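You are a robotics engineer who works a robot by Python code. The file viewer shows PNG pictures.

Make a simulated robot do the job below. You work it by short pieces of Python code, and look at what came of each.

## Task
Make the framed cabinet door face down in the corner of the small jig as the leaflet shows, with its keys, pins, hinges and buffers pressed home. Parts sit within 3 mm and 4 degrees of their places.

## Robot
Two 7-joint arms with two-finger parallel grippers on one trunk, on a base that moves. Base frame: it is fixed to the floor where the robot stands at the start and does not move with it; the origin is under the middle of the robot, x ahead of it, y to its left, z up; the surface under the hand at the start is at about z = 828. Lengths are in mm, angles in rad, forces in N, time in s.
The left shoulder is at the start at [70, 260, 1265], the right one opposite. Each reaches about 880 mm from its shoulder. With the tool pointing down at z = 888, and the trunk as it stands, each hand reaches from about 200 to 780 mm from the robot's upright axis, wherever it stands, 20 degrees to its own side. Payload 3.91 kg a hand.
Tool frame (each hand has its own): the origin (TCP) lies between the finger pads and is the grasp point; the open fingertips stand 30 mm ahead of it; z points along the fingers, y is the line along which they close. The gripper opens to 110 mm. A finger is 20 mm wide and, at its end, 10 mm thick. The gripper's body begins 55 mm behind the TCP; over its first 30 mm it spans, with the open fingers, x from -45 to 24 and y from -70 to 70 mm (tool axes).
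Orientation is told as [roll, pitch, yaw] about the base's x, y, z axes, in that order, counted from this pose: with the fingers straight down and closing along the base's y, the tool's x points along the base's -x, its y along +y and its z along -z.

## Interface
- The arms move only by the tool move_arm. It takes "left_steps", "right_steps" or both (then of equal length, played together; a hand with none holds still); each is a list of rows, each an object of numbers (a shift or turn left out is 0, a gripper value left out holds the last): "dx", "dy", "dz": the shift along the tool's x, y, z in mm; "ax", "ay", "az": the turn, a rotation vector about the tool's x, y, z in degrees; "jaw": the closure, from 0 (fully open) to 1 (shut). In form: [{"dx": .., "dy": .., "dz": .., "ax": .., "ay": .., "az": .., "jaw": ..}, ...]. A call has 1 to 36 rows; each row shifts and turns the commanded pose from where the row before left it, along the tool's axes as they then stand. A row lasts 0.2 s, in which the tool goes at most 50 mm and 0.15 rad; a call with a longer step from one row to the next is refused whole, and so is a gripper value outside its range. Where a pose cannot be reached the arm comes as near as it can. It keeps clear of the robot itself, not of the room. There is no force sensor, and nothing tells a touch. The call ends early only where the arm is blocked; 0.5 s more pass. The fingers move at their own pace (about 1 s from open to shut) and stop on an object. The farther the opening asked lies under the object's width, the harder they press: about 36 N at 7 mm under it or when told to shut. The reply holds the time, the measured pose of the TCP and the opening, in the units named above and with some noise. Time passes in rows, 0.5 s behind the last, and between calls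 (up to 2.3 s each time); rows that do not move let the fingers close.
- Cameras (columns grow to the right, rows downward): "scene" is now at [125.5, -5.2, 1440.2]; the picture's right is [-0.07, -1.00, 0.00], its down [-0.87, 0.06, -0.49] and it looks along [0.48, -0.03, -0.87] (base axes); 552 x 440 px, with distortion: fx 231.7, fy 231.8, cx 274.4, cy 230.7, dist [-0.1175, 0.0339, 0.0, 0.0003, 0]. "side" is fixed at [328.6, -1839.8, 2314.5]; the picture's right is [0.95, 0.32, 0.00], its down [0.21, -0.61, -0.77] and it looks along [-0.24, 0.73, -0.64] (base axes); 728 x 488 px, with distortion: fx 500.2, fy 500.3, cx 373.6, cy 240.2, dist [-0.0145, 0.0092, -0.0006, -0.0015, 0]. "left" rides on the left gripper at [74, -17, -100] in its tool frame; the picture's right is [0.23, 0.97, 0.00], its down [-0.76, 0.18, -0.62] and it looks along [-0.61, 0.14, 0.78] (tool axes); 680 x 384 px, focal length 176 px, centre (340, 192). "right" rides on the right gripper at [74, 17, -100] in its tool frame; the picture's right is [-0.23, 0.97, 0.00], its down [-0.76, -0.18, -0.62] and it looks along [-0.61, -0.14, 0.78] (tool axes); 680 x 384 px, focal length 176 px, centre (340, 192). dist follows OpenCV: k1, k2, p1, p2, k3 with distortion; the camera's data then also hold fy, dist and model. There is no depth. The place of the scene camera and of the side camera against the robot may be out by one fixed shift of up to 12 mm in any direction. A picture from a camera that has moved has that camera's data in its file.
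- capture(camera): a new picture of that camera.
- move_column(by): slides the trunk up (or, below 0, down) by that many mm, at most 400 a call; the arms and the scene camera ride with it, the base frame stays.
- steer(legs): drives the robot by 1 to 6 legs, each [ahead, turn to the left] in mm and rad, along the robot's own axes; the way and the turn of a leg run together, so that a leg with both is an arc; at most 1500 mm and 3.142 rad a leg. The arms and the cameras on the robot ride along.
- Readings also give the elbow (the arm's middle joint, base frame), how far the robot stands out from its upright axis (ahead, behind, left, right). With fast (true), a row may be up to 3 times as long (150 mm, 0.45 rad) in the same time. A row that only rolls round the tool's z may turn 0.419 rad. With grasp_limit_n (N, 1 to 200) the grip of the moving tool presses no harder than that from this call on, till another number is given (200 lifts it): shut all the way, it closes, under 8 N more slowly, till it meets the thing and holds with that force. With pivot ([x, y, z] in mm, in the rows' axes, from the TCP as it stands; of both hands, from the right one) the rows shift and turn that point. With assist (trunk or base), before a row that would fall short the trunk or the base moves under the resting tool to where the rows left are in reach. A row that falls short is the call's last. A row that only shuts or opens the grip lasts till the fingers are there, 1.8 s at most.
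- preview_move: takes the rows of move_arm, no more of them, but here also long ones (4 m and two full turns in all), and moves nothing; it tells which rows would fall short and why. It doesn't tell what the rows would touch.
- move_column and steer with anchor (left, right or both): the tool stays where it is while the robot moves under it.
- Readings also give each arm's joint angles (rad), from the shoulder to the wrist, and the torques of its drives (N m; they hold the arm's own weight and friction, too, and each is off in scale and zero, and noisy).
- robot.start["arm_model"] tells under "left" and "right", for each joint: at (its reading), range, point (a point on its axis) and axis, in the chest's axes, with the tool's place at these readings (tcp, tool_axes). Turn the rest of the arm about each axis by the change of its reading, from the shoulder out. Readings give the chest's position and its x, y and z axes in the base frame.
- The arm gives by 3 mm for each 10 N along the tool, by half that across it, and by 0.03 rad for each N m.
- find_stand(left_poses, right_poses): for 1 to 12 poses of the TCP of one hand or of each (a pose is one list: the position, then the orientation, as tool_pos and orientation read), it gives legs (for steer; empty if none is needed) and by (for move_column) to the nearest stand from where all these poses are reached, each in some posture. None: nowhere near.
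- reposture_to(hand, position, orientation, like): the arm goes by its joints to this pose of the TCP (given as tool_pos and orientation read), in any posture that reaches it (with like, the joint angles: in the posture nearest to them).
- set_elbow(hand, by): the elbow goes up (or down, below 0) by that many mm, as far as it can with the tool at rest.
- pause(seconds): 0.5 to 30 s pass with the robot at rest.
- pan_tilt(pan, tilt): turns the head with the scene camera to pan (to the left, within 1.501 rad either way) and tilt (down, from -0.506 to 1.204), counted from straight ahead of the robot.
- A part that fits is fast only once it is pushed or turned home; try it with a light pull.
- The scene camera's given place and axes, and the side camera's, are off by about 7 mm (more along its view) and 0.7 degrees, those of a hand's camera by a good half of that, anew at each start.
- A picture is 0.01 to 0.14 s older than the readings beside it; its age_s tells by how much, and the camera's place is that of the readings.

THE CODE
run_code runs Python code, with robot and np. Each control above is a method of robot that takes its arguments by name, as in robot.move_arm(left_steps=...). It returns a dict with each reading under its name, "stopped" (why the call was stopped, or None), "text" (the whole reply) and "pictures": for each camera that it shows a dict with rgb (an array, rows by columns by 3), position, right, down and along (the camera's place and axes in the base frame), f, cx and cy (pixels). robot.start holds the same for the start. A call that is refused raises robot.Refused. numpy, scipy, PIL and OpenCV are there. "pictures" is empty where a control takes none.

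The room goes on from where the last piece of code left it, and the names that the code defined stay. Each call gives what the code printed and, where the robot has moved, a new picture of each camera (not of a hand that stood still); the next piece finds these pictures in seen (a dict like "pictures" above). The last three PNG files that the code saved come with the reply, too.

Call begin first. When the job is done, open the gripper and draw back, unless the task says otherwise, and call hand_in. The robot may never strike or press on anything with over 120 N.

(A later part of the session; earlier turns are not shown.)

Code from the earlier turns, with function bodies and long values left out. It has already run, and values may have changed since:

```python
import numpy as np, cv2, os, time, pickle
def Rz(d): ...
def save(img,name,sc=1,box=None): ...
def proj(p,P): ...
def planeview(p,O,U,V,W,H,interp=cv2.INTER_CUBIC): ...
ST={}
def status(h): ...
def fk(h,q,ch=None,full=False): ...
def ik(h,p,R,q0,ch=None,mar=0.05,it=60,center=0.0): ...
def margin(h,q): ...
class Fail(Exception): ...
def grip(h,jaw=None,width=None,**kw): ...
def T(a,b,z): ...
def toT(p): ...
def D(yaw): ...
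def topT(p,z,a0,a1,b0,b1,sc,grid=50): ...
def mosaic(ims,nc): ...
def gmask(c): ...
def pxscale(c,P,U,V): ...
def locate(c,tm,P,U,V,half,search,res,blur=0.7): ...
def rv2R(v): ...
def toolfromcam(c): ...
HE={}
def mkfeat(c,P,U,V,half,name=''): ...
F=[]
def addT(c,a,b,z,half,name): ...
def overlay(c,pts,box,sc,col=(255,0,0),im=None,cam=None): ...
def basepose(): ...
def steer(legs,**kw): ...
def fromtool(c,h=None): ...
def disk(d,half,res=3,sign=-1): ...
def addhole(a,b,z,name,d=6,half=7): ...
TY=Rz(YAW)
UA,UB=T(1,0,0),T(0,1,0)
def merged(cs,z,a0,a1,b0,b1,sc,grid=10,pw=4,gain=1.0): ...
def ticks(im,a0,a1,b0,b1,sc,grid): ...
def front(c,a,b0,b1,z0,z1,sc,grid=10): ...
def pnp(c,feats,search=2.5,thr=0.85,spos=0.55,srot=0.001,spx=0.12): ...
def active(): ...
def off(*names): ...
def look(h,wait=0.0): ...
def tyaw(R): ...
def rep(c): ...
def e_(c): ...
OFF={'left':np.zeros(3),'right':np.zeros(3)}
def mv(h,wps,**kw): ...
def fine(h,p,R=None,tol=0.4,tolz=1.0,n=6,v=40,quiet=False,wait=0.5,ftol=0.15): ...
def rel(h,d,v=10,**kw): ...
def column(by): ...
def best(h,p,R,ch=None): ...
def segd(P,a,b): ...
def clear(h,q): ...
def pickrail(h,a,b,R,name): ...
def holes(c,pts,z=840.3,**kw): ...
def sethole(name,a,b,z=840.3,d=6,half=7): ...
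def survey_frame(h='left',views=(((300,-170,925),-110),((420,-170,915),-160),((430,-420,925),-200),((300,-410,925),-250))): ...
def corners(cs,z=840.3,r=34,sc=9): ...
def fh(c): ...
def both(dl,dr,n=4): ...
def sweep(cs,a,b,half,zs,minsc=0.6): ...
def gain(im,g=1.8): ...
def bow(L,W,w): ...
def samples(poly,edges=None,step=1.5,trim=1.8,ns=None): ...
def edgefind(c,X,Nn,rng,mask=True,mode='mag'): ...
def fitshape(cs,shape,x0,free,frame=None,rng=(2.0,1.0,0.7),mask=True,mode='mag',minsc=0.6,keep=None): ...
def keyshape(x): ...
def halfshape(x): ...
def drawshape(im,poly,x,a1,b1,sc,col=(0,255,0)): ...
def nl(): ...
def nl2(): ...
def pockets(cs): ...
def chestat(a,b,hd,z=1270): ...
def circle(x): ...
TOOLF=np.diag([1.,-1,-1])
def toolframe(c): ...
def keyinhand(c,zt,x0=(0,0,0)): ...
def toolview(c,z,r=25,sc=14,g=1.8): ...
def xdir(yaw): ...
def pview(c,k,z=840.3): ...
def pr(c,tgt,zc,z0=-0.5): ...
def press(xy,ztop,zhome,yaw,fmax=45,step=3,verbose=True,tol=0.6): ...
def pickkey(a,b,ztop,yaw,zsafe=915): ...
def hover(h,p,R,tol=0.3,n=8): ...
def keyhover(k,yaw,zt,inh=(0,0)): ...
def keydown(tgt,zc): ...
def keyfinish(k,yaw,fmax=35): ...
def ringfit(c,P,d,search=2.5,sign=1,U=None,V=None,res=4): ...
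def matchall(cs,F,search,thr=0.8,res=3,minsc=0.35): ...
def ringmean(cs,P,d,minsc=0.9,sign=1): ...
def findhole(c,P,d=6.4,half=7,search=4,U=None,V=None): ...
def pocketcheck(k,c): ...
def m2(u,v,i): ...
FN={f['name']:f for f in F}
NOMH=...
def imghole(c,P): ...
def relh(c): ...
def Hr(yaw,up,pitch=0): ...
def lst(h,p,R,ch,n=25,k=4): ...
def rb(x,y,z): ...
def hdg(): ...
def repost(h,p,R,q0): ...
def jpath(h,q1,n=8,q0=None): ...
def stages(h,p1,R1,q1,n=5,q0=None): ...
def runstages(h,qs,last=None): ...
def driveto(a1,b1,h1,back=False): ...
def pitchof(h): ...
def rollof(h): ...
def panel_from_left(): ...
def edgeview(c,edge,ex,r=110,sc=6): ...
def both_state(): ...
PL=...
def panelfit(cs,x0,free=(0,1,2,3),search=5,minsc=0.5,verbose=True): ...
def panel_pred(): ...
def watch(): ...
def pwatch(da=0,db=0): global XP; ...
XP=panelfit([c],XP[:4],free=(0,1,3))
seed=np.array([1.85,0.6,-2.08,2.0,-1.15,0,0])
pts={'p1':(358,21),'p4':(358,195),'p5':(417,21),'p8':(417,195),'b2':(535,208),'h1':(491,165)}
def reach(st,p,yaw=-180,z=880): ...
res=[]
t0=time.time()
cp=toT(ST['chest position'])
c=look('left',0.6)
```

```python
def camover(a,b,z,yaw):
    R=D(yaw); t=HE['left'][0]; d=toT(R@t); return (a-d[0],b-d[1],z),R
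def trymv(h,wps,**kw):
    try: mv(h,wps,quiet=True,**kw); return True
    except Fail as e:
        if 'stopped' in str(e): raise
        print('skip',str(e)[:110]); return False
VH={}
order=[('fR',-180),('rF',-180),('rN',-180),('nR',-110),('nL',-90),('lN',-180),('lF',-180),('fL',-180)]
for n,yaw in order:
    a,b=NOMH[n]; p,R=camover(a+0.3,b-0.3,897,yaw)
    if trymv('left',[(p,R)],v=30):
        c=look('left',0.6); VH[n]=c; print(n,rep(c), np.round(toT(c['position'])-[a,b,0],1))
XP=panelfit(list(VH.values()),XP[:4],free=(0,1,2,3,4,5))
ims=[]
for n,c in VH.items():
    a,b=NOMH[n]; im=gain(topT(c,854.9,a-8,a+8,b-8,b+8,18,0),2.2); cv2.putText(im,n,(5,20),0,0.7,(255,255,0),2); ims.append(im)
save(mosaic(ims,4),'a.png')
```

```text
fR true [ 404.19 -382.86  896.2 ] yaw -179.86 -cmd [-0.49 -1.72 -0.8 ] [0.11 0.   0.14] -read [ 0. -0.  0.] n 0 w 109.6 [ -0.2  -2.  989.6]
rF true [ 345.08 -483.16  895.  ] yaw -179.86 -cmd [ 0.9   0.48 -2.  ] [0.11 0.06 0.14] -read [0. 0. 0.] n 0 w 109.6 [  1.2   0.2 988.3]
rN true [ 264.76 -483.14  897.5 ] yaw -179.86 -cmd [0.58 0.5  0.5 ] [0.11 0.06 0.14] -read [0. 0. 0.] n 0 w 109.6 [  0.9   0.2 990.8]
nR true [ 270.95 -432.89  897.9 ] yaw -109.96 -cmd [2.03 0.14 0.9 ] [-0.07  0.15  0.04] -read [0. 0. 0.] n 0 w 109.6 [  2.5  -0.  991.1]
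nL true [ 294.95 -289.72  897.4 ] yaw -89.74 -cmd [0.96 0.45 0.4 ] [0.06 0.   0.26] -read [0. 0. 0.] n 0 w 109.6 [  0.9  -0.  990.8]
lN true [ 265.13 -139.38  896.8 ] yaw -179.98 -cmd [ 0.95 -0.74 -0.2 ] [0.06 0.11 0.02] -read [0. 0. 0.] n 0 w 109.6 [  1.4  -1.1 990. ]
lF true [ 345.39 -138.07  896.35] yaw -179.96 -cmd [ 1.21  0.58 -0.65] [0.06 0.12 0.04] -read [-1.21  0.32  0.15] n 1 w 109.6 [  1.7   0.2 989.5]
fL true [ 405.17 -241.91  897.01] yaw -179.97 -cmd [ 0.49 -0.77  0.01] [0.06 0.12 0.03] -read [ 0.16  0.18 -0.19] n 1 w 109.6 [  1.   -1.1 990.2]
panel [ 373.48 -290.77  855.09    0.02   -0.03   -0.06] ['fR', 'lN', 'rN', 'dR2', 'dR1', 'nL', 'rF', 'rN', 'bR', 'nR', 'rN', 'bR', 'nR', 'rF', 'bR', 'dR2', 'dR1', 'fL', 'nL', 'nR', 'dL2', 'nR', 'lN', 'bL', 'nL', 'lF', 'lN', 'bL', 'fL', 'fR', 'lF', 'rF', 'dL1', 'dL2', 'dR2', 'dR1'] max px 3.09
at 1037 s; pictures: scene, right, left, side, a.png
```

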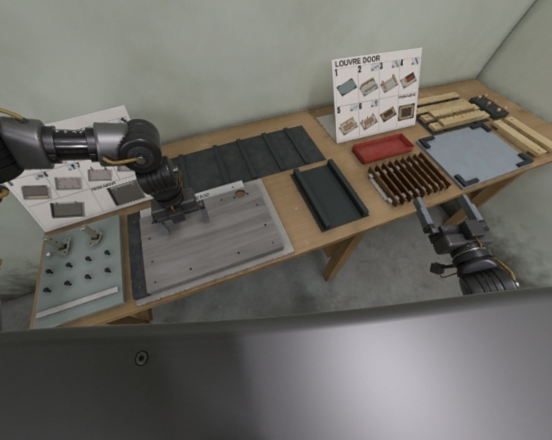

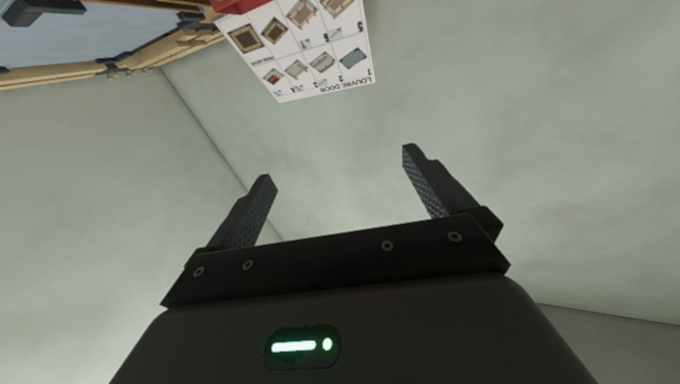

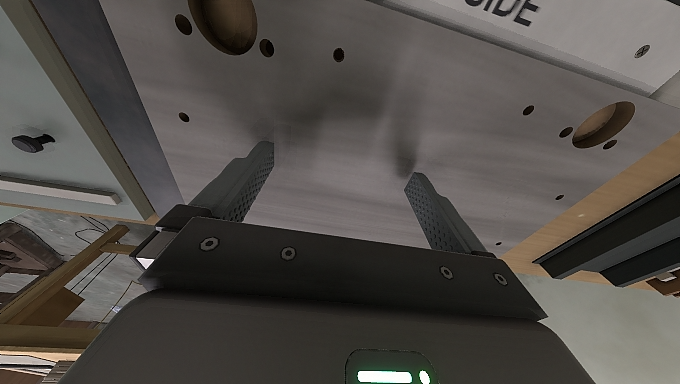

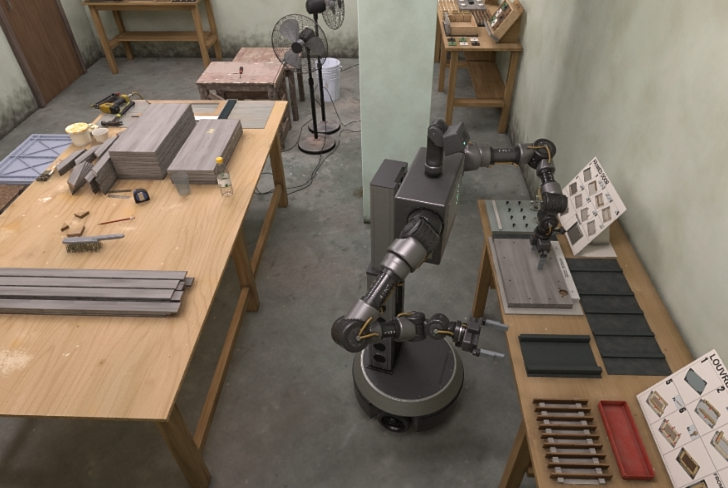

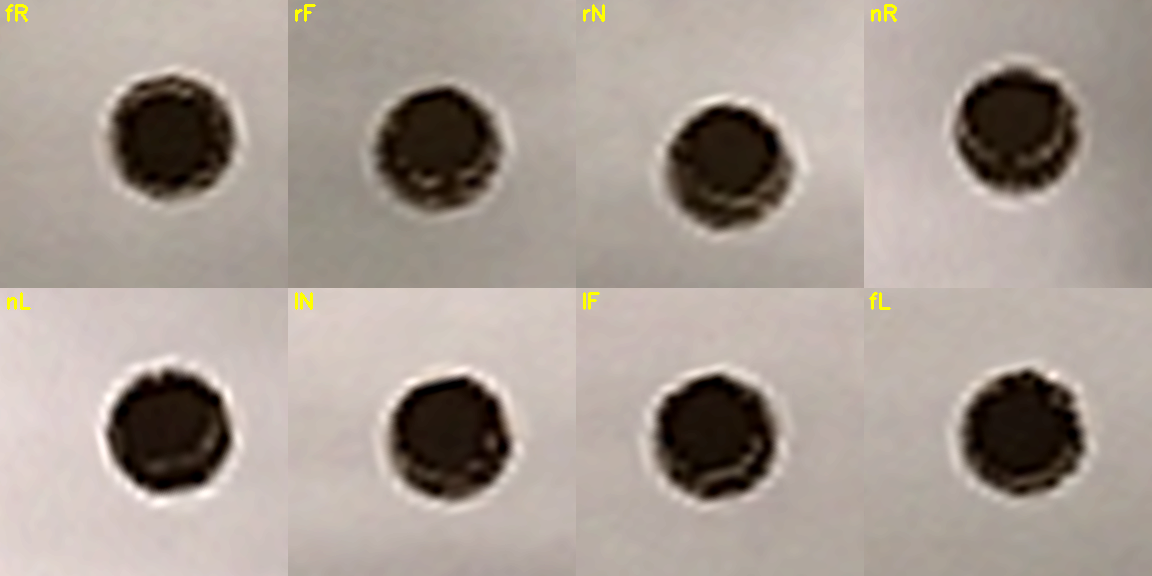

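```python
XP=np.array([373.7,-290.55,854.95,0,0,0])
PD={k:(7.0 if v[2]==6.4 else 5.6 if v[2]==5 else 8.6) for k,v in PL.items()}
def setpanel(XP):
    for n,l in PL.items():
        q=Rz(XP[3])@[l[0],l[1],0]+XP[:3]; sethole(n,q[0],q[1],q[2],PD[n]); FN[n]=[f for f in F if f['name']==n][0]; FN[n]['ring']=PD[n]; FN[n]['tm']=disk(PD[n],7)
setpanel(XP)
def redo(c): fromtool(c); pnp(c,active()); c['true']=toolfromcam(c); return c
for n,c in VH.items(): redo(c); print(n,rep(c),round(c['res'],1),c['seen'])
for n in PL:
    P=toT(FN[n]['P']); x,inf=fitshape(list(VH.values()),circle,[P[0],P[1],P[2],0,PD[n]],[0,1,4],rng=(1.0,0.7),mode='up',minsc=0.9)
    if x is not None: print(n,np.round(x[:2]-P[:2],2),'d',round(x[4],2),inf)
```

```text
fR true [ 404.06 -381.78  895.63] yaw -179.82 -cmd [-0.62 -0.64 -1.37] [0.1  0.03 0.18] -read [-0.13  1.09 -0.57] n 6 w 109.6 1.3 ['fR', 'lN', 'rN', 'bL', 'dR2', 'dR1']
rF true [ 345.5  -483.36  895.28] yaw -179.84 -cmd [ 1.31  0.28 -1.72] [0.1  0.06 0.16] -read [ 0.42 -0.2   0.28] n 4 w 109.6 2.1 ['rF', 'rN', 'nL', 'bR']
rN true [ 266.16 -483.21  897.45] yaw -179.85 -cmd [1.98 0.44 0.45] [0.11 0.05 0.15] -read [ 1.4  -0.06 -0.05] n 3 w 109.6 1.2 ['rN', 'nR', 'bR']
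nR true [ 270.39 -432.84  897.01] yaw -109.98 -cmd [1.47 0.19 0.01] [-0.07  0.19  0.02] -read [-0.56  0.05 -0.89] n 5 w 109.6 0.7 ['rF', 'nR', 'bR', 'dR2', 'dR1']
nL true [ 295.11 -288.76  896.79] yaw -89.79 -cmd [ 1.12  1.41 -0.21] [0.07 0.   0.21] -read [ 0.16  0.96 -0.61] n 4 w 109.6 1.0 ['fL', 'nL', 'nR', 'dL2']
lN true [ 265.56 -138.7   897.05] yaw 180.00 -cmd [ 1.38 -0.06  0.05] [ 0.05  0.11 -0.  ] -read [0.43 0.68 0.25] n 4 w 109.6 0.6 ['lN', 'nR', 'bL', 'bR']
lF true [ 345.75 -138.71  896.39] yaw -179.95 -cmd [ 1.57 -0.06 -0.61] [0.11 0.11 0.04] -read [-0.84 -0.32  0.19] n 6 w 109.6 3.9 ['knot', 'lF', 'lN', 'rN', 'nL', 'bL']
fL true [ 405.46 -241.45  897.33] yaw 179.99 -cmd [ 0.78 -0.31  0.33] [ 0.07  0.17 -0.01] -read [0.45 0.64 0.13] n 9 w 109.6 2.5 ['wscrewR', 'fL', 'fR', 'lF', 'rF', 'dL1', 'dL2', 'dR2', 'dR1']
fL [-0.03 -0.06] d 6.7 {'n': 28, 'views': 1, 'mad': 0.07}
fR [ 0.09 -0.04] d 6.71 {'n': 56, 'views': 2, 'mad': 0.02}
nL [ 0.09 -0.05] d 6.7 {'n': 28, 'views': 1, 'mad': 0.01}
nR [ 0.02 -0.03] d 6.68 {'n': 56, 'views': 2, 'mad': 0.01}
lF [-0.03  0.06] d 6.7 {'n': 56, 'views': 2, 'mad': 0.07}
lN [-0.09  0.07] d 6.69 {'n': 56, 'views': 2, 'mad': 0.01}
rF [-0.02 -0.17] d 6.72 {'n': 28, 'views': 1, 'mad': 0.02}
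rN [-0.01 -0.08] d 6.67 {'n': 56, 'views': 2, 'mad': 0.02}
bL [ 0.01 -0.06] d 5.34 {'n': 28, 'views': 1, 'mad': 0.01}
bR [0.02 0.18] d 5.3 {'n': 28, 'views': 1, 'mad': 0.0}
dL1 [-0.04 -0.07] d 8.41 {'n': 28, 'views': 1, 'mad': 0.01}
dL2 [-0.05 -0.01] d 8.36 {'n': 56, 'views': 2, 'mad': 0.0}
dR2 [ 0.02 -0.04] d 8.39 {'n': 56, 'views': 2, 'mad': 0.04}
dR1 [-0.  -0.1] d 8.41 {'n': 28, 'views': 1, 'mad': 0.02}
at 1037 s; pictures: none, as the robot has not moved
```

```python
PD={k:(6.7 if v[2]==6.4 else 5.33 if v[2]==5 else 8.4) for k,v in PL.items()}
PL={k:(v[0],v[1] if k[0]!='b' else np.sign(v[1])*172.08,v[2]) for k,v in PL.items()}
setpanel(XP)
mv('left',[((380,-100,960),D(-180))],v=30,quiet=True)
TV=[]
for p,yaw in [((340,10,950),-180),((320,110,915),-180),((330,170,915),-180),((385,108,915),-120),((385,60,915),-90),((385,130,915),-240)]:
    if trymv('left',[(p,D(yaw))],v=30):
        c=look('left',0.6); TV.append(c); print(rep(c))
im=merged(TV,852,330,450,-10,230,5,grid=10,gain=1.8); save(im,'a.png')
save(gain(np.vstack([TV[1]['rgb'][:230],TV[3]['rgb'][:230],TV[-1]['rgb'][:230]]),1.6),'b.png',1.8)
```

```text
true [341.1    9.54 949.32] yaw -179.96 -cmd [ 1.1  -0.46 -0.68] [0.08 0.17 0.04] -read [ 0.91 -0.04  0.02] n 7 w 109.6
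true [321.48 109.38 913.57] yaw -179.95 -cmd [ 1.48 -0.62 -1.43] [0.06 0.2  0.05] -read [-0.69  0.34 -0.13] n 4 w 109.6
true [330.23 169.85 914.87] yaw -180.00 -cmd [ 0.23 -0.15 -0.13] [0.08 0.18 0.  ] -read [-0.08  0.29  0.07] n 4 w 109.6
true [385.17 108.68 914.64] yaw -120.02 -cmd [ 0.17  0.68 -0.36] [-0.02  0.41 -0.02] -read [-0.11 -0.42 -0.36] n 14 w 109.6
true [385.82  60.15 914.22] yaw -90.15 -cmd [ 0.82  0.15 -0.78] [-0.05  0.05 -0.15] -read [-0.58  0.27  0.12] n 15 w 109.6
true [384.91 129.16 914.15] yaw 119.98 -cmd [-0.09 -0.84 -0.85] [ 0.08  0.17 -0.02] -read [-0.22 -0.56  1.65] n 4 w 109.6
at 1054 s; pictures: scene, right, left, side, a.png, b.png
```

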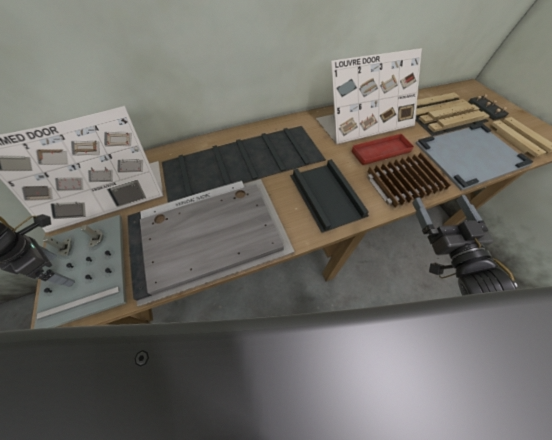

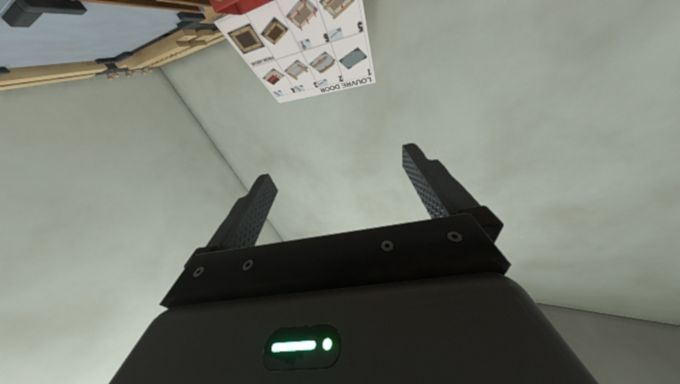

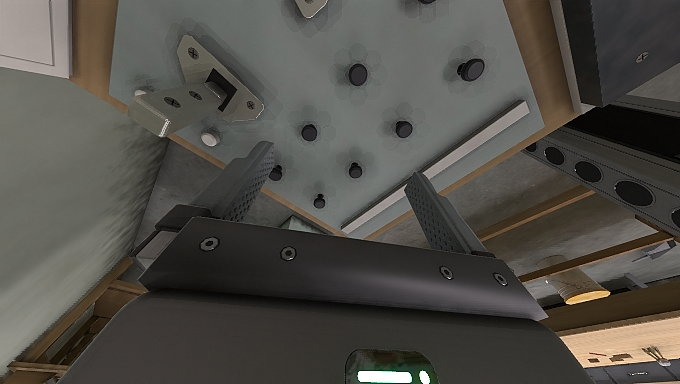

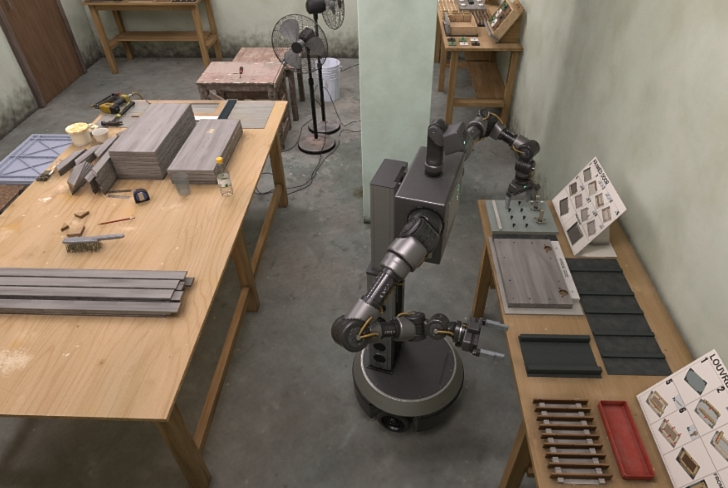

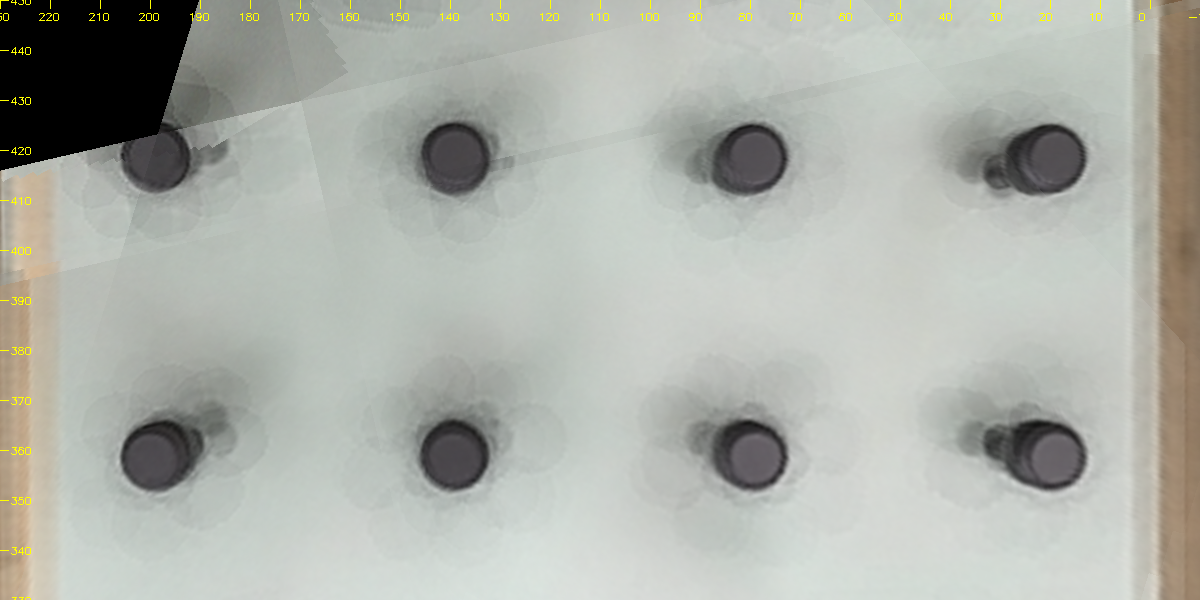

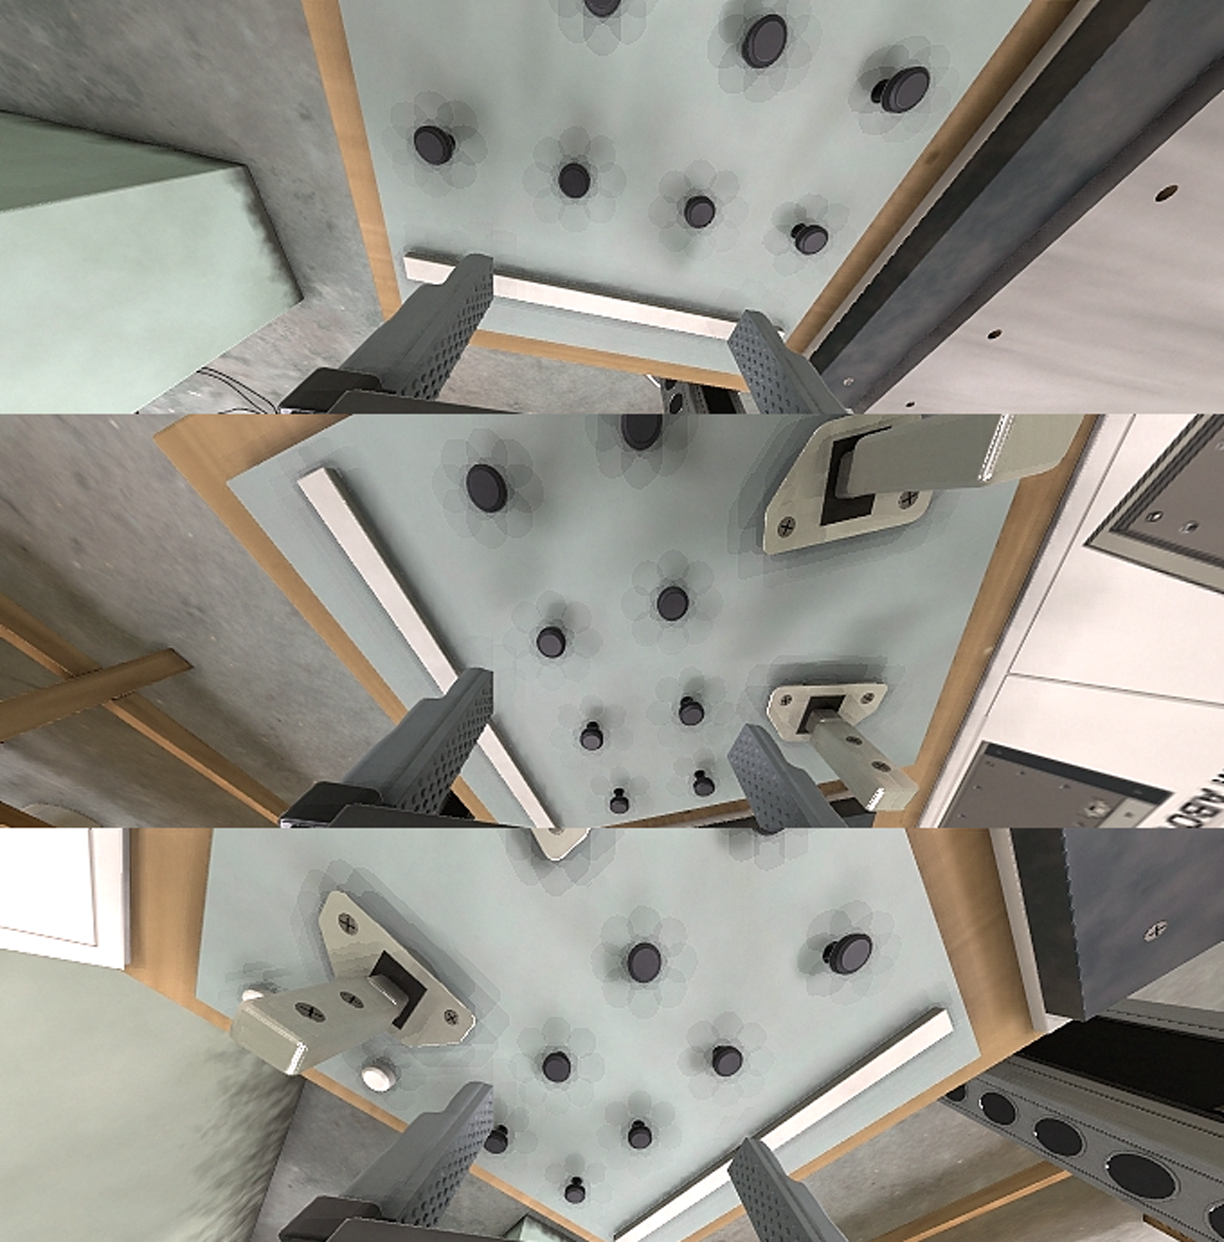

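```python
tt=np.linspace(0,2*np.pi,24,endpoint=False)
def ring3(a,b,z,d): return np.c_[a+d/2*np.cos(tt),b+d/2*np.sin(tt),np.full(24,z)]@TY.T
def silh(c,parts,box,ss=6):
    x0,y0,x1,y1=box; m=np.zeros(((y1-y0)*ss,(x1-x0)*ss),np.uint8)
    for P in parts:
        uv=(proj(c,P)-[x0,y0]+0.5)*ss-0.5; h=cv2.convexHull(uv.astype(np.float32)); cv2.fillConvexPoly(m,np.round(h*16).astype(np.int32),255,cv2.LINE_8,4)
    return cv2.resize(m.astype(np.float32)/255,(x1-x0,y1-y0),interpolation=cv2.INTER_AREA)
def pinparts(a,b,zt,D_,th,ds,z0=836.4,ch=1.5):
    return [np.r_[ring3(a,b,zt,D_-2*ch),ring3(a,b,zt-ch,D_),ring3(a,b,zt-th,D_)],np.r_[ring3(a,b,zt-th,ds),ring3(a,b,z0,ds)]]
def crop(c,P,r=14):
    uv=proj(c,np.r_[ring3(P[0],P[1],P[2]+4,22),ring3(P[0],P[1],P[2]-19,14)])
    if np.isnan(uv).any(): return None
    x0,y0=np.floor(uv.min(0)).astype(int); x1,y1=np.ceil(uv.max(0)).astype(int)
    if x0<0 or y0<0 or x1>680 or y1>384 or gmask(c)[y0:y1,x0:x1].min()==0: return None
    return (x0,y0,x1,y1)
PIN={f'p{i}{j}':np.array([a,b,852.]) for i,a in enumerate((359,418.6)) for j,b in enumerate((19.5,79.2,139,199))}
ims=[]
for c in TV+[VH['fL'],VH['lF']]:
    for n,P in PIN.items():
        bx=crop(c,P)
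        if bx is None: continue
        o=toT(c['position'])-P; el=np.degrees(np.arctan2(o[2],np.hypot(*o[:2])))
        if el<50 and np.linalg.norm(o)<300:
            u=np.array([-o[1],o[0],0]); u/=np.linalg.norm(u); sc=8
            im=gain(planeview(c,T(*(P-u*14+[0,0,10])),T(*u)/sc,np.array([0,0,-1/sc]),28*sc,34*sc),2.2).copy()
            for z in range(830,862,5): cv2.line(im,(0,int((862-z)*sc)),(10,int((862-z)*sc)),(255,255,0))
            cv2.putText(im,f'{n} {el:.0f}',(12,15),0,0.5,(255,255,0)); ims.append(im)
print(len(ims)); save(mosaic(ims[:15],5),'a.png')
```

```text
6
at 1054 s; pictures: a.png
```

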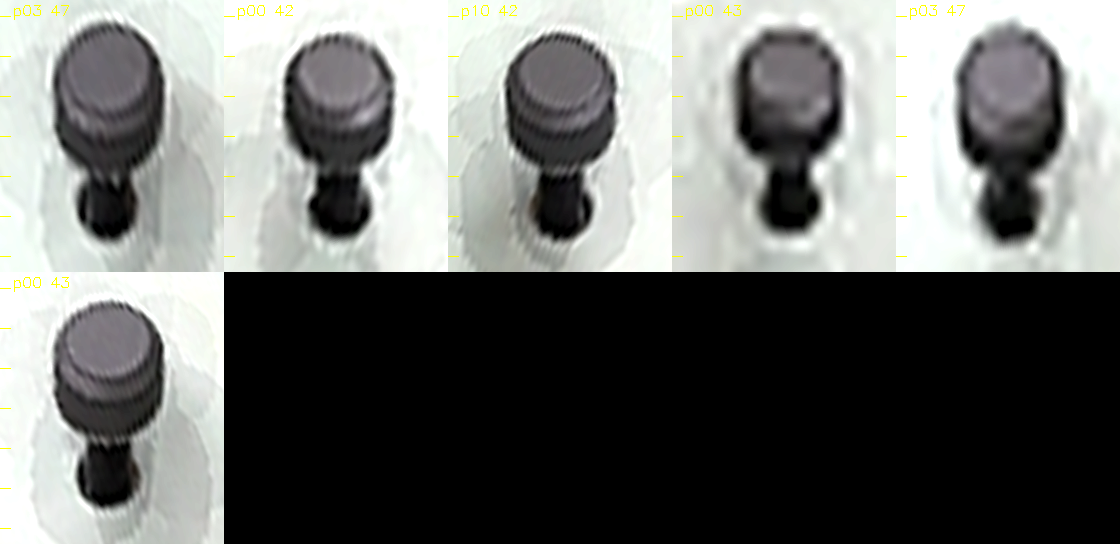

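```python
def pinparts(a,b,g):
    zt,zh,zb,D_,dc,ds,dh=g
    return [np.r_[ring3(a,b,zt,dc),ring3(a,b,zh,dc)],np.r_[ring3(a,b,zh,D_),ring3(a,b,zb,D_)],np.r_[ring3(a,b,zb,ds),ring3(a,b,836.4,ds)],ring3(a,b,836.4,dh)]
def darkmask(c,bx):
    im=c['rgb'][bx[1]:bx[3],bx[0]:bx[2],1].astype(np.float32); bg=np.percentile(im,65); 
    return np.clip((0.85*bg-im)/(0.85*bg-0.42*bg),0,1)
def pinobs(cs,P,minsc=0.8):
    ob=[]
    for c in cs:
        bx=crop(c,P)
        if bx is not None and pxscale(c,T(*P),UA,UB)>minsc: ob.append((c,bx,cv2.GaussianBlur(darkmask(c,bx),(0,0),0.7)))
    return ob
def pinres(ob,a,b,g): return np.concatenate([(cv2.GaussianBlur(silh(c,pinparts(a,b,g),bx),(0,0),0.7)-m).ravel() for c,bx,m in ob])
def gn(f,x,h=0.15,it=5):
    x=np.array(x,float)
    for _ in range(it):
        r=f(x); J=np.array([(f(x+h*e)-f(x-h*e))/(2*h) for e in np.eye(len(x))]).T
        x-=np.linalg.solve(J.T@J+0.05*np.eye(len(x)),J.T@r)
    return x
G=np.array([853,851.5,847,13.4,10.5,5.8,7.3])
OB={n:pinobs(TV,P) for n,P in PIN.items()}
for rnd in range(2):
    for n in PIN: PIN[n][:2]=gn(lambda x:pinres(OB[n],x[0],x[1],G),PIN[n][:2],it=3)
    G=gn(lambda g:np.concatenate([pinres(OB[n],*PIN[n][:2],g) for n in PIN]),G,it=3)
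    print(np.round(G,2))
for n in PIN: print(n,np.round(PIN[n][:2],2),len(OB[n]),[np.round(gn(lambda x:pinres([o],x[0],x[1],G),PIN[n][:2],it=2)-PIN[n][:2],1).tolist() for o in OB[n]])
```

```text
Traceback (most recent call last):
  File "code120", line 23, in <module>
    for n in PIN: PIN[n][:2]=gn(lambda x:pinres(OB[n],x[0],x[1],G),PIN[n][:2],it=3)
                             ~~^^^^^^^^^^^^^^^^^^^^^^^^^^^^^^^^^^^^^^^^^^^^^^^^^^^^
  File "code120", line 17, in gn
    r=f(x); J=np.array([(f(x+h*e)-f(x-h*e))/(2*h) for e in np.eye(len(x))]).T
  File "code120", line 23, in <lambda>
    for n in PIN: PIN[n][:2]=gn(lambda x:pinres(OB[n],x[0],x[1],G),PIN[n][:2],it=3)
                                         ~~~~~~^^^^^^^^^^^^^^^^^^^
  File "code120", line 13, in pinres
    def pinres(ob,a,b,g): return np.concatenate([(cv2.GaussianBlur(silh(c,pinparts(a,b,g),bx),(0,0),0.7)-m).ravel() for c,bx,m in ob])
                                 ~~~~~~~~~~~~~~^^^^^^^^^^^^^^^^^^^^^^^^^^^^^^^^^^^^^^^^^^^^^^^^^^^^^^^^^^^^^^^^^^^^^^^^^^^^^^^^^^^^^^^
ValueError: need at least one array to concatenate
at 1054 s; pictures: none, as the robot has not moved
```

```python
OB={n:pinobs(TV,P,0.7) for n,P in PIN.items()}; print({n:len(o) for n,o in OB.items()})
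NN=[n for n in PIN if OB[n]]
for rnd in range(2):
    for n in NN: PIN[n][:2]=gn(lambda x:pinres(OB[n],x[0],x[1],G),PIN[n][:2],it=3)
    G=gn(lambda g:np.concatenate([pinres(OB[n],*PIN[n][:2],g) for n in NN]),G,it=3)
    print(np.round(G,2))
for n in NN: print(n,np.round(PIN[n][:2],2),len(OB[n]),[np.round(gn(lambda x:pinres([o],x[0],x[1],G),PIN[n][:2],it=2)-PIN[n][:2],1).tolist() for o in OB[n]])
ims=[]
for n in NN[:4]:
    for c,bx,m in OB[n][:4]:
        s_=cv2.GaussianBlur(silh(c,pinparts(*PIN[n][:2],G),bx),(0,0),0.7); im=(np.dstack([m,s_,s_])*255).astype(np.uint8); ims.append(cv2.resize(im,(200,200),interpolation=cv2.INTER_NEAREST))
save(mosaic(ims,6),'a.png')
```

```text
{'p00': 5, 'p01': 6, 'p02': 6, 'p03': 4, 'p10': 4, 'p11': 4, 'p12': 4, 'p13': 0}
[853.13 851.45 847.26  13.88  11.07   5.89   8.65]
[852.82 851.38 847.21  13.89  11.57   5.86   8.77]
p00 [358.83  19.39] 5 [[-0.0, 0.2], [-0.2, 0.3], [-0.0, 0.2], [0.5, 0.1], [-0.0, -0.3]]
p01 [358.8   79.42] 6 [[-0.2, 0.1], [-0.4, 0.2], [0.0, 0.0], [-0.2, -0.3], [0.5, -0.1], [0.2, -0.3]]
p02 [359.05 139.22] 6 [[-0.4, 0.1], [-0.5, 0.2], [-0.4, 0.3], [-0.3, 0.0], [0.5, -0.2], [0.1, -0.1]]
p03 [358.69 199.19] 4 [[-0.1, 0.1], [-0.3, 0.1], [0.2, 0.1], [0.2, -0.0]]
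p10 [418.58  19.66] 4 [[-0.1, -0.1], [-0.1, 0.1], [0.1, -0.0], [0.5, -0.5]]
p11 [418.83  79.31] 4 [[-0.1, 0.1], [-0.1, -0.2], [0.4, -0.0], [0.1, -0.1]]
p12 [418.95 139.15] 4 [[-0.3, 0.3], [-0.1, -0.1], [0.5, -0.2], [0.1, -0.0]]
at 1054 s; pictures: a.png
```

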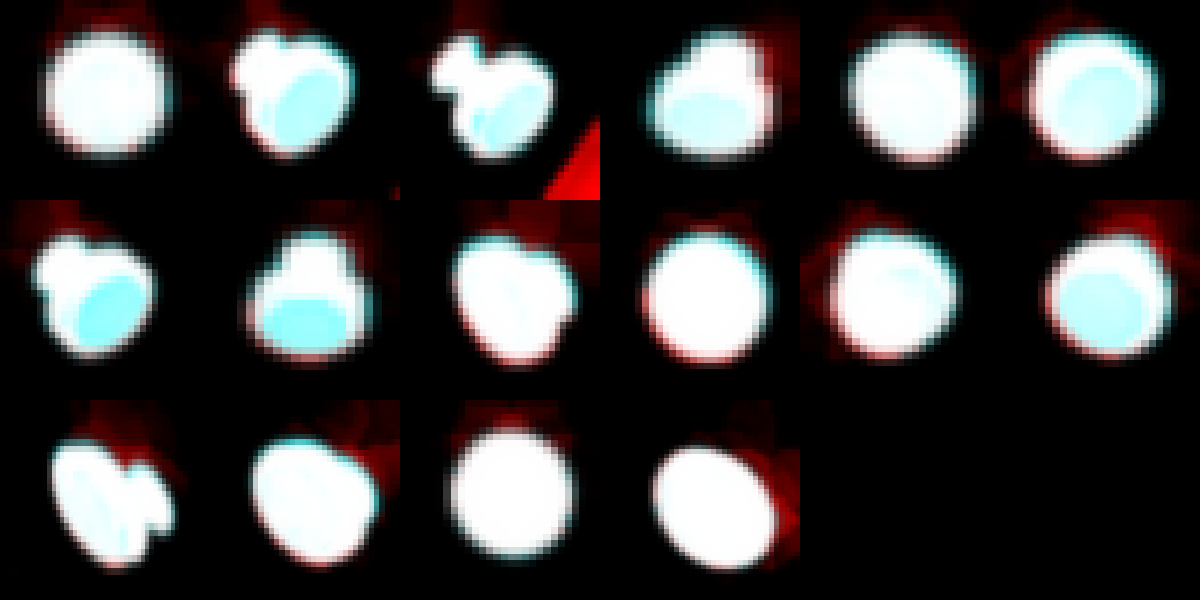

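```python
for i,a in enumerate((358.8,418.75)):
    for j,b in enumerate((19.4,79.35,139.25,199.2)): PIN[f'p{i}{j}']=np.array([a,b,852.])
G=np.array([852.6,851.4,847.2,13.6,11,5.8,7.6])
mv('left',[((350,60,930),D(-180))],v=30,jaw=1-28/110,quiet=True)
P=PIN['p00']
c=fine('left',(P[0],P[1],895),D(-180),tol=0.6,v=20)
c=fine('left',(P[0],P[1],874),D(-180),tol=0.4,tolz=0.7,v=6)
print(c['seen'])
save(gain(c['rgb'],1.7),'a.png',6,box=(250,100,430,230))
```

```text
left fine 1 err [-0.29  0.37 -0.29] true [358.51  19.77 894.71] yaw 179.89 -cmd [-1.09 -0.17 -0.41] [-0.17  0.13 -0.16] -read [-0.61  0.44  0.21] n 4 w 27.9
left fine 5 err [-0.4   0.41 -0.24] true [358.4   19.81 873.76] yaw 179.84 -cmd [-0.24  0.58 -0.07] [-0.28  0.14 -0.08] -read [-0.69 -0.47 -0.54] n 3 w 27.9
['knot', 'lF', 'lN']
at 1065 s; pictures: scene, left, side, a.png
```

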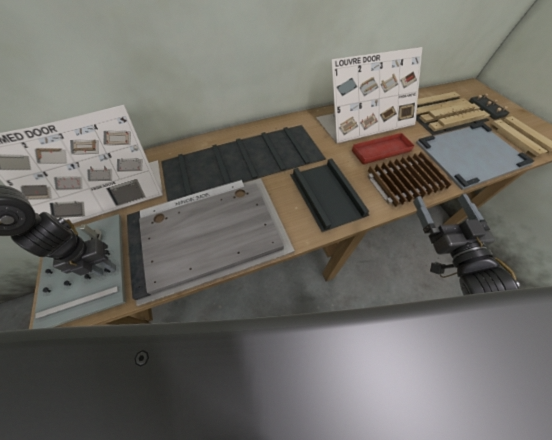

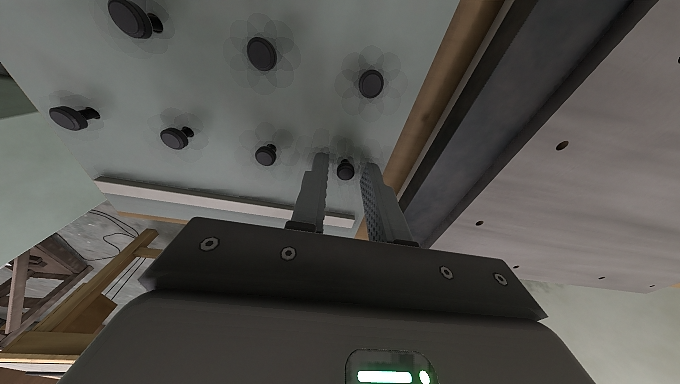

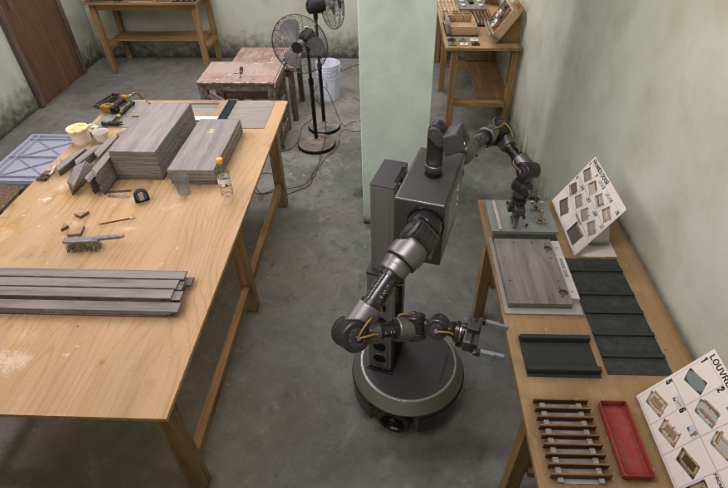

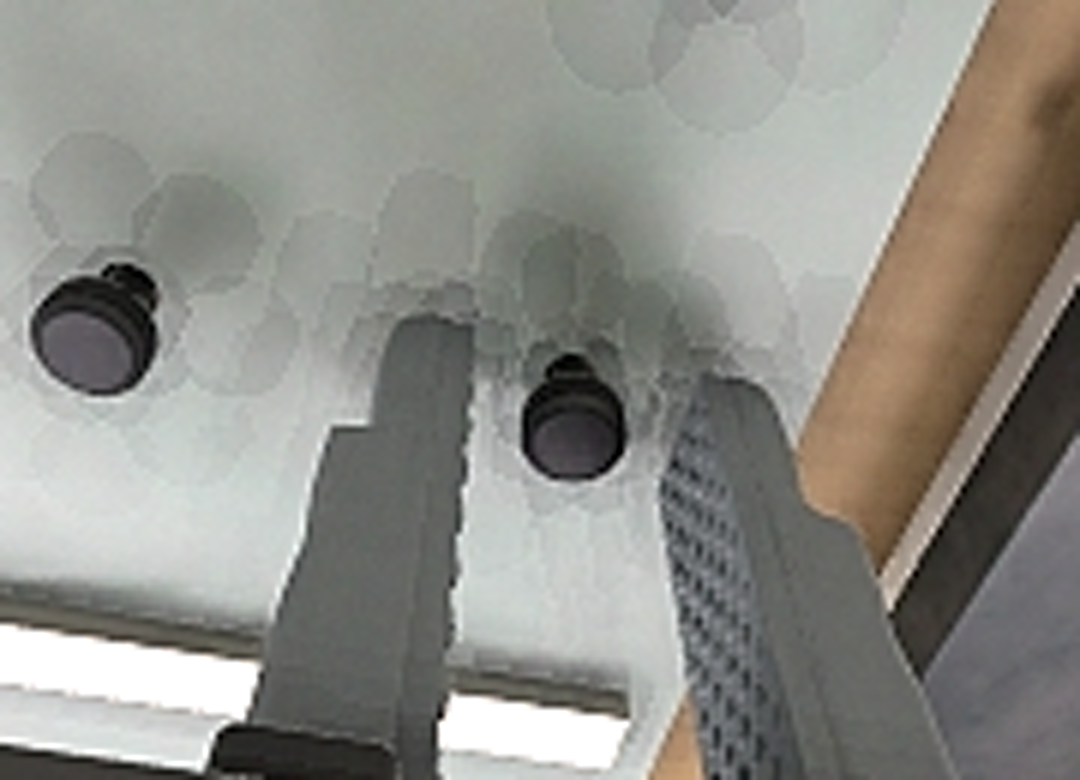

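```python
def pincheck(c,names=None):
    out={}
    for n in (names or PIN):
        ob=pinobs([c],PIN[n],0.7)
        if ob: out[n]=np.round(gn(lambda x:pinres(ob,x[0],x[1],G),PIN[n][:2],it=3)-PIN[n][:2],2).tolist()
    return out
print(pincheck(c))
grip('left',1.0); cg=look('left',0.6); print(rep(cg))
rel('left',(0,0,6),v=2); rel('left',(0,0,30),v=6)
c=look('left',0.6); print(rep(c))
save(np.hstack([gain(cg['rgb'],1.7)[120:210,300:390],gain(c['rgb'],1.7)[120:210,300:390]]),'a.png',7)
```

```text
{'p01': [0.22, 0.14], 'p02': [0.24, 0.14], 'p03': [0.15, 0.08], 'p10': [-0.04, 0.22], 'p11': [-0.02, 0.08]}
left t=1065.4 pos [337.9 123.2 874.2] ori [   0.3   -0.1 -163.4] w 12.4 err [0.1 1.1 0.4] rot [-0.3  0.  -0.1] q [1.414, 1.26, -1.881, 2.018, -1.168, -0.234, -0.571]
true [358.28  19.68 873.66] yaw 179.88 -cmd [-0.36  0.45 -0.16] [-0.27  0.15 -0.04] -read [-0.81 -0.6  -0.54] n 3 w 12.4
true [358.4   19.74 909.78] yaw 179.98 -cmd [-0.23  0.51 -0.04] [-0.26  0.13  0.05] -read [-0.29  0.08 -0.52] n 6 w 12.4
at 1069 s; pictures: scene, right, left, side, a.png
```

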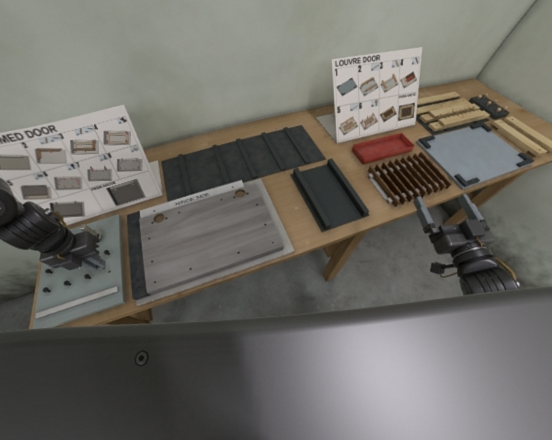

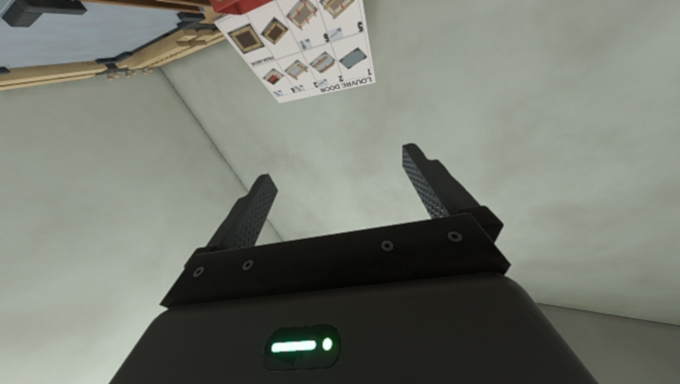

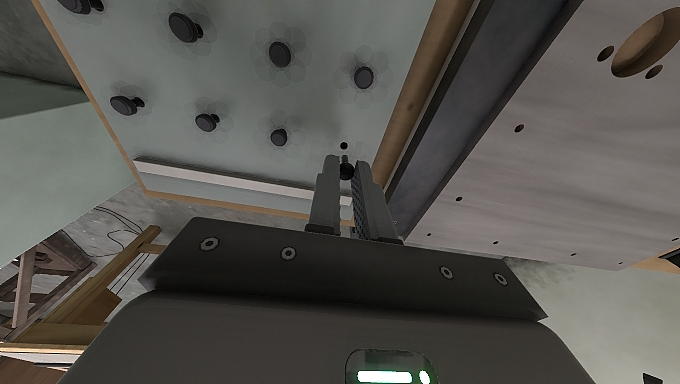

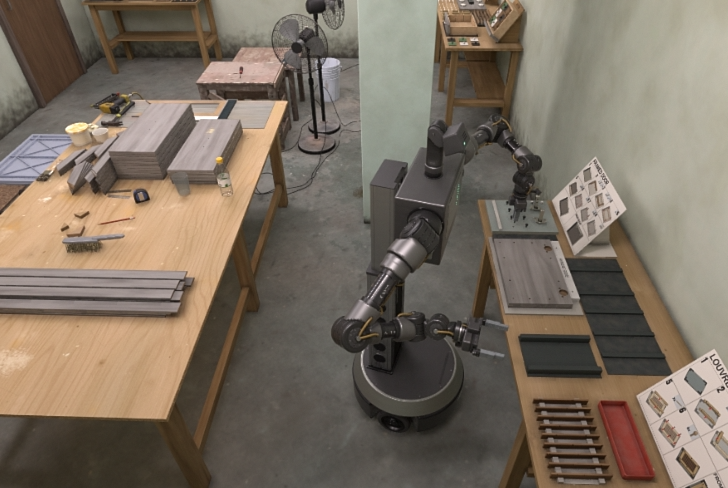

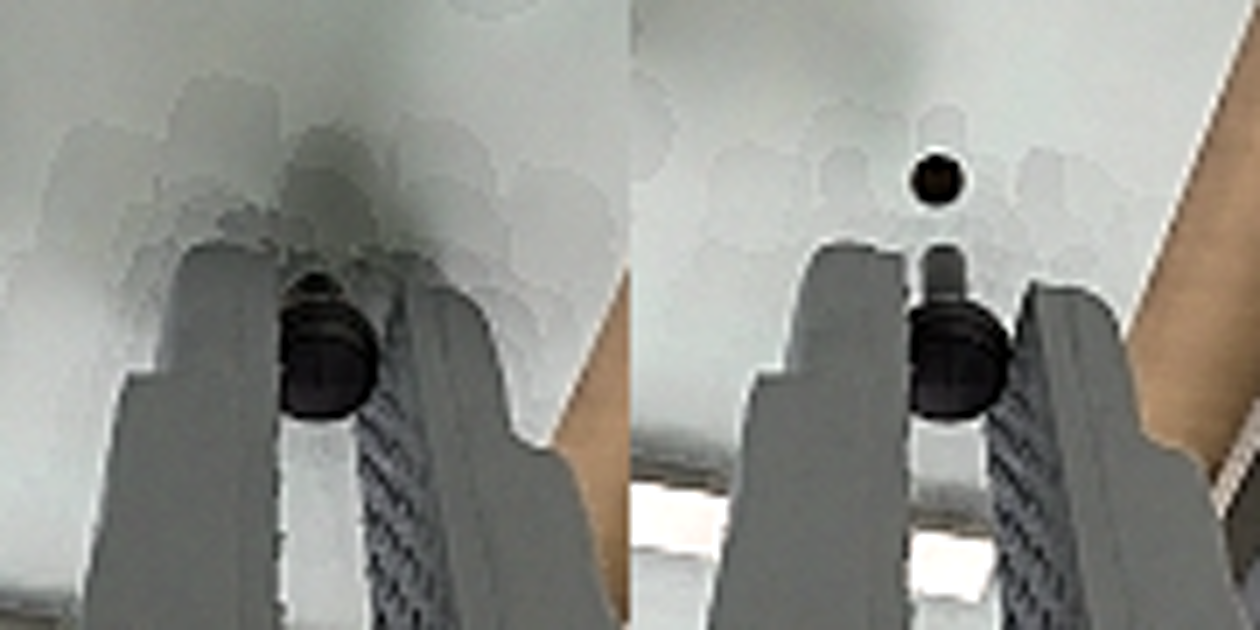

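```python
def intool(c,x0=0,y0=0):
    p,A=toolframe(c); sc=14
    im=planeview(c,p+A@[x0,14,-8],-A[:,1]/sc,-A[:,2]/sc,28*sc,55*sc); return im
p,A=toolframe(c); print(np.round(toT(A.T),2))
# tip position along the axis
for zt in (44,46,48,50,52):
    print(zt,np.round(proj(c,p+A@[0.4+2.9,0,-zt]),1),np.round(proj(c,p+A@[0.4+1.5,0,-zt]),1))
g_=c['rgb'][148:166,340:350,1]; print(g_)
ims=[]
for n,cc in VH.items():
    redo(cc); P=toT(FN[n]['P']); a,b=P[:2]; sc=28
    im=topT(cc,840.2,a-5,a+5,b-5,b+5,sc,0).astype(float); im=np.clip((im-3)*5.5,0,255).astype(np.uint8).copy()
    cv2.circle(im,(5*sc,5*sc),int(3.35*sc),(0,255,0),1); cv2.putText(im,n,(5,20),0,0.7,(255,0,0),2); ims.append(im)
save(mosaic(ims,4),'a.png')
```

```text
[[ 1. -0. -0.]
 [ 0.  1. -0.]
 [ 0.  0.  1.]]
44 [345.3 156.2] [344.9 157.7]
46 [345.2 155.2] [344.8 156.6]
48 [345.1 154.1] [344.8 155.5]
50 [345.1 153.1] [344.7 154.5]
52 [345.  152.1] [344.6 153.5]
[[126  42   0   0   0   0  67 129 122 119]
 [129 134 101  68  78 112 126 125 119 117]
 [123 131 122 127 127 121 118 114 120 119]
 [114 109 111 115 118 117 118 109 114 114]
 [116 110 111 112 118 119 111 110 117 116]
 [114 113 114 113 124 115 115 114 118 115]
 [119 117 124 131 121 120 128 121 120 112]
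 [106 126  89  30  23  25  52 117 116 109]
 [119 113  41  36  38  37  40  70 121 111]
 [123  78  43  37  36  38  41  47 118 114]
 [128  84  43  36  33  34  39  48 114 118]
 [131  98  37  32  31  32  36  44 120 112]
 [130  94  35  31  30  31  33  40  98 114]
 [120  96  28  20  27  25  29  34  92 118]
 [141 115  30  40  43  53  55  36 110 136]
 [126  69  16   8  14  16  20  17  13  44]
 [  6   1  10  16  20  23  28  26  27  17]
 [  1  15  12   8   6   7   9  10  19  24]]
at 1069 s; pictures: a.png
```

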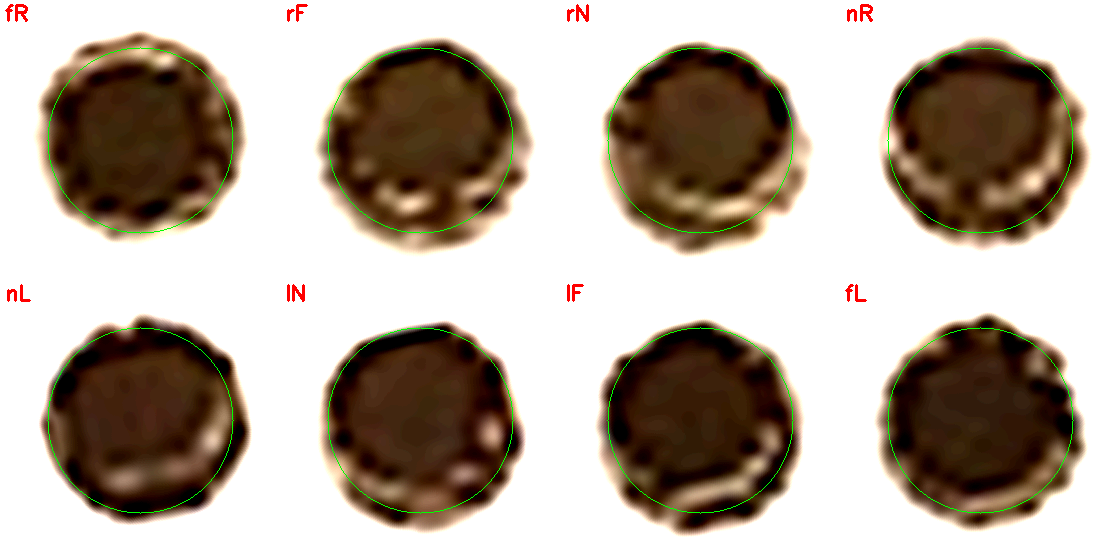

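```python
ZP=854.95; LSH=22.5
def grabrec(cg,P,zhead=847.2,L=LSH):
    "tip of the held peg in tool axes (x from the known place, y centred)"
    p,A=toolframe(cg); v=A.T@(T(P[0],P[1],zhead)-p); d=A.T@np.array([0,0,-1.]); return np.array([v[0]+d[0]*L,0,v[2]-L]),v
TIP,HEAD=grabrec(cg,PIN['p00']); print(TIP,HEAD)
def tipof(c): p,A=toolframe(c); return toT(p+A@TIP)
def tcpfor(tip,R,c=None):
    Rt=R if c is None else c['true'][1]
    return np.array(tip)-toT(Rt@TOOLF@TIP)
R=D(-180); H=toT(FN['nR']['P']); tgt=np.array([H[0]+0.3,H[1],ZP])
mv('left',[((358,0,935),R),((300,-200,935),R),(tcpfor(tgt+[0,0,12],R),R)],v=30,quiet=True)
c=fine('left',tcpfor(tgt+[0,0,8],R),R,tol=0.6,v=6)
c=hover('left',tcpfor(tgt+[0,0,2.5],R,c),None,tol=0.3); print(np.round(tipof(c)-tgt,2),rep(c),c['seen'])
save(gain(c['rgb'],1.7)[130:190,315:375],'a.png',14)
```

```text
[  0.647   0.    -48.957] [  0.588  -0.156 -26.457]
left fine 1 err [ 0.28 -0.3   0.04] true [ 273.13 -360.85  911.94] yaw 179.92 -cmd [ 0.69 -0.84  0.15] [ 0.07  0.08 -0.14] -read [-0.55  0.37 -0.36] n 4 w 12.4
hover 4 [-0.15  0.18  0.18] n 4
[-0.23  0.15  2.68] true [ 272.77 -360.43  906.59] yaw 179.92 -cmd [ 0.97 -1.19  0.1 ] [ 0.04  0.18 -0.14] -read [0.64 0.01 0.09] n 4 w 12.4 ['rN', 'nL', 'bL', 'bR']
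at 1080 s; pictures: scene, right, left, side, a.png
```

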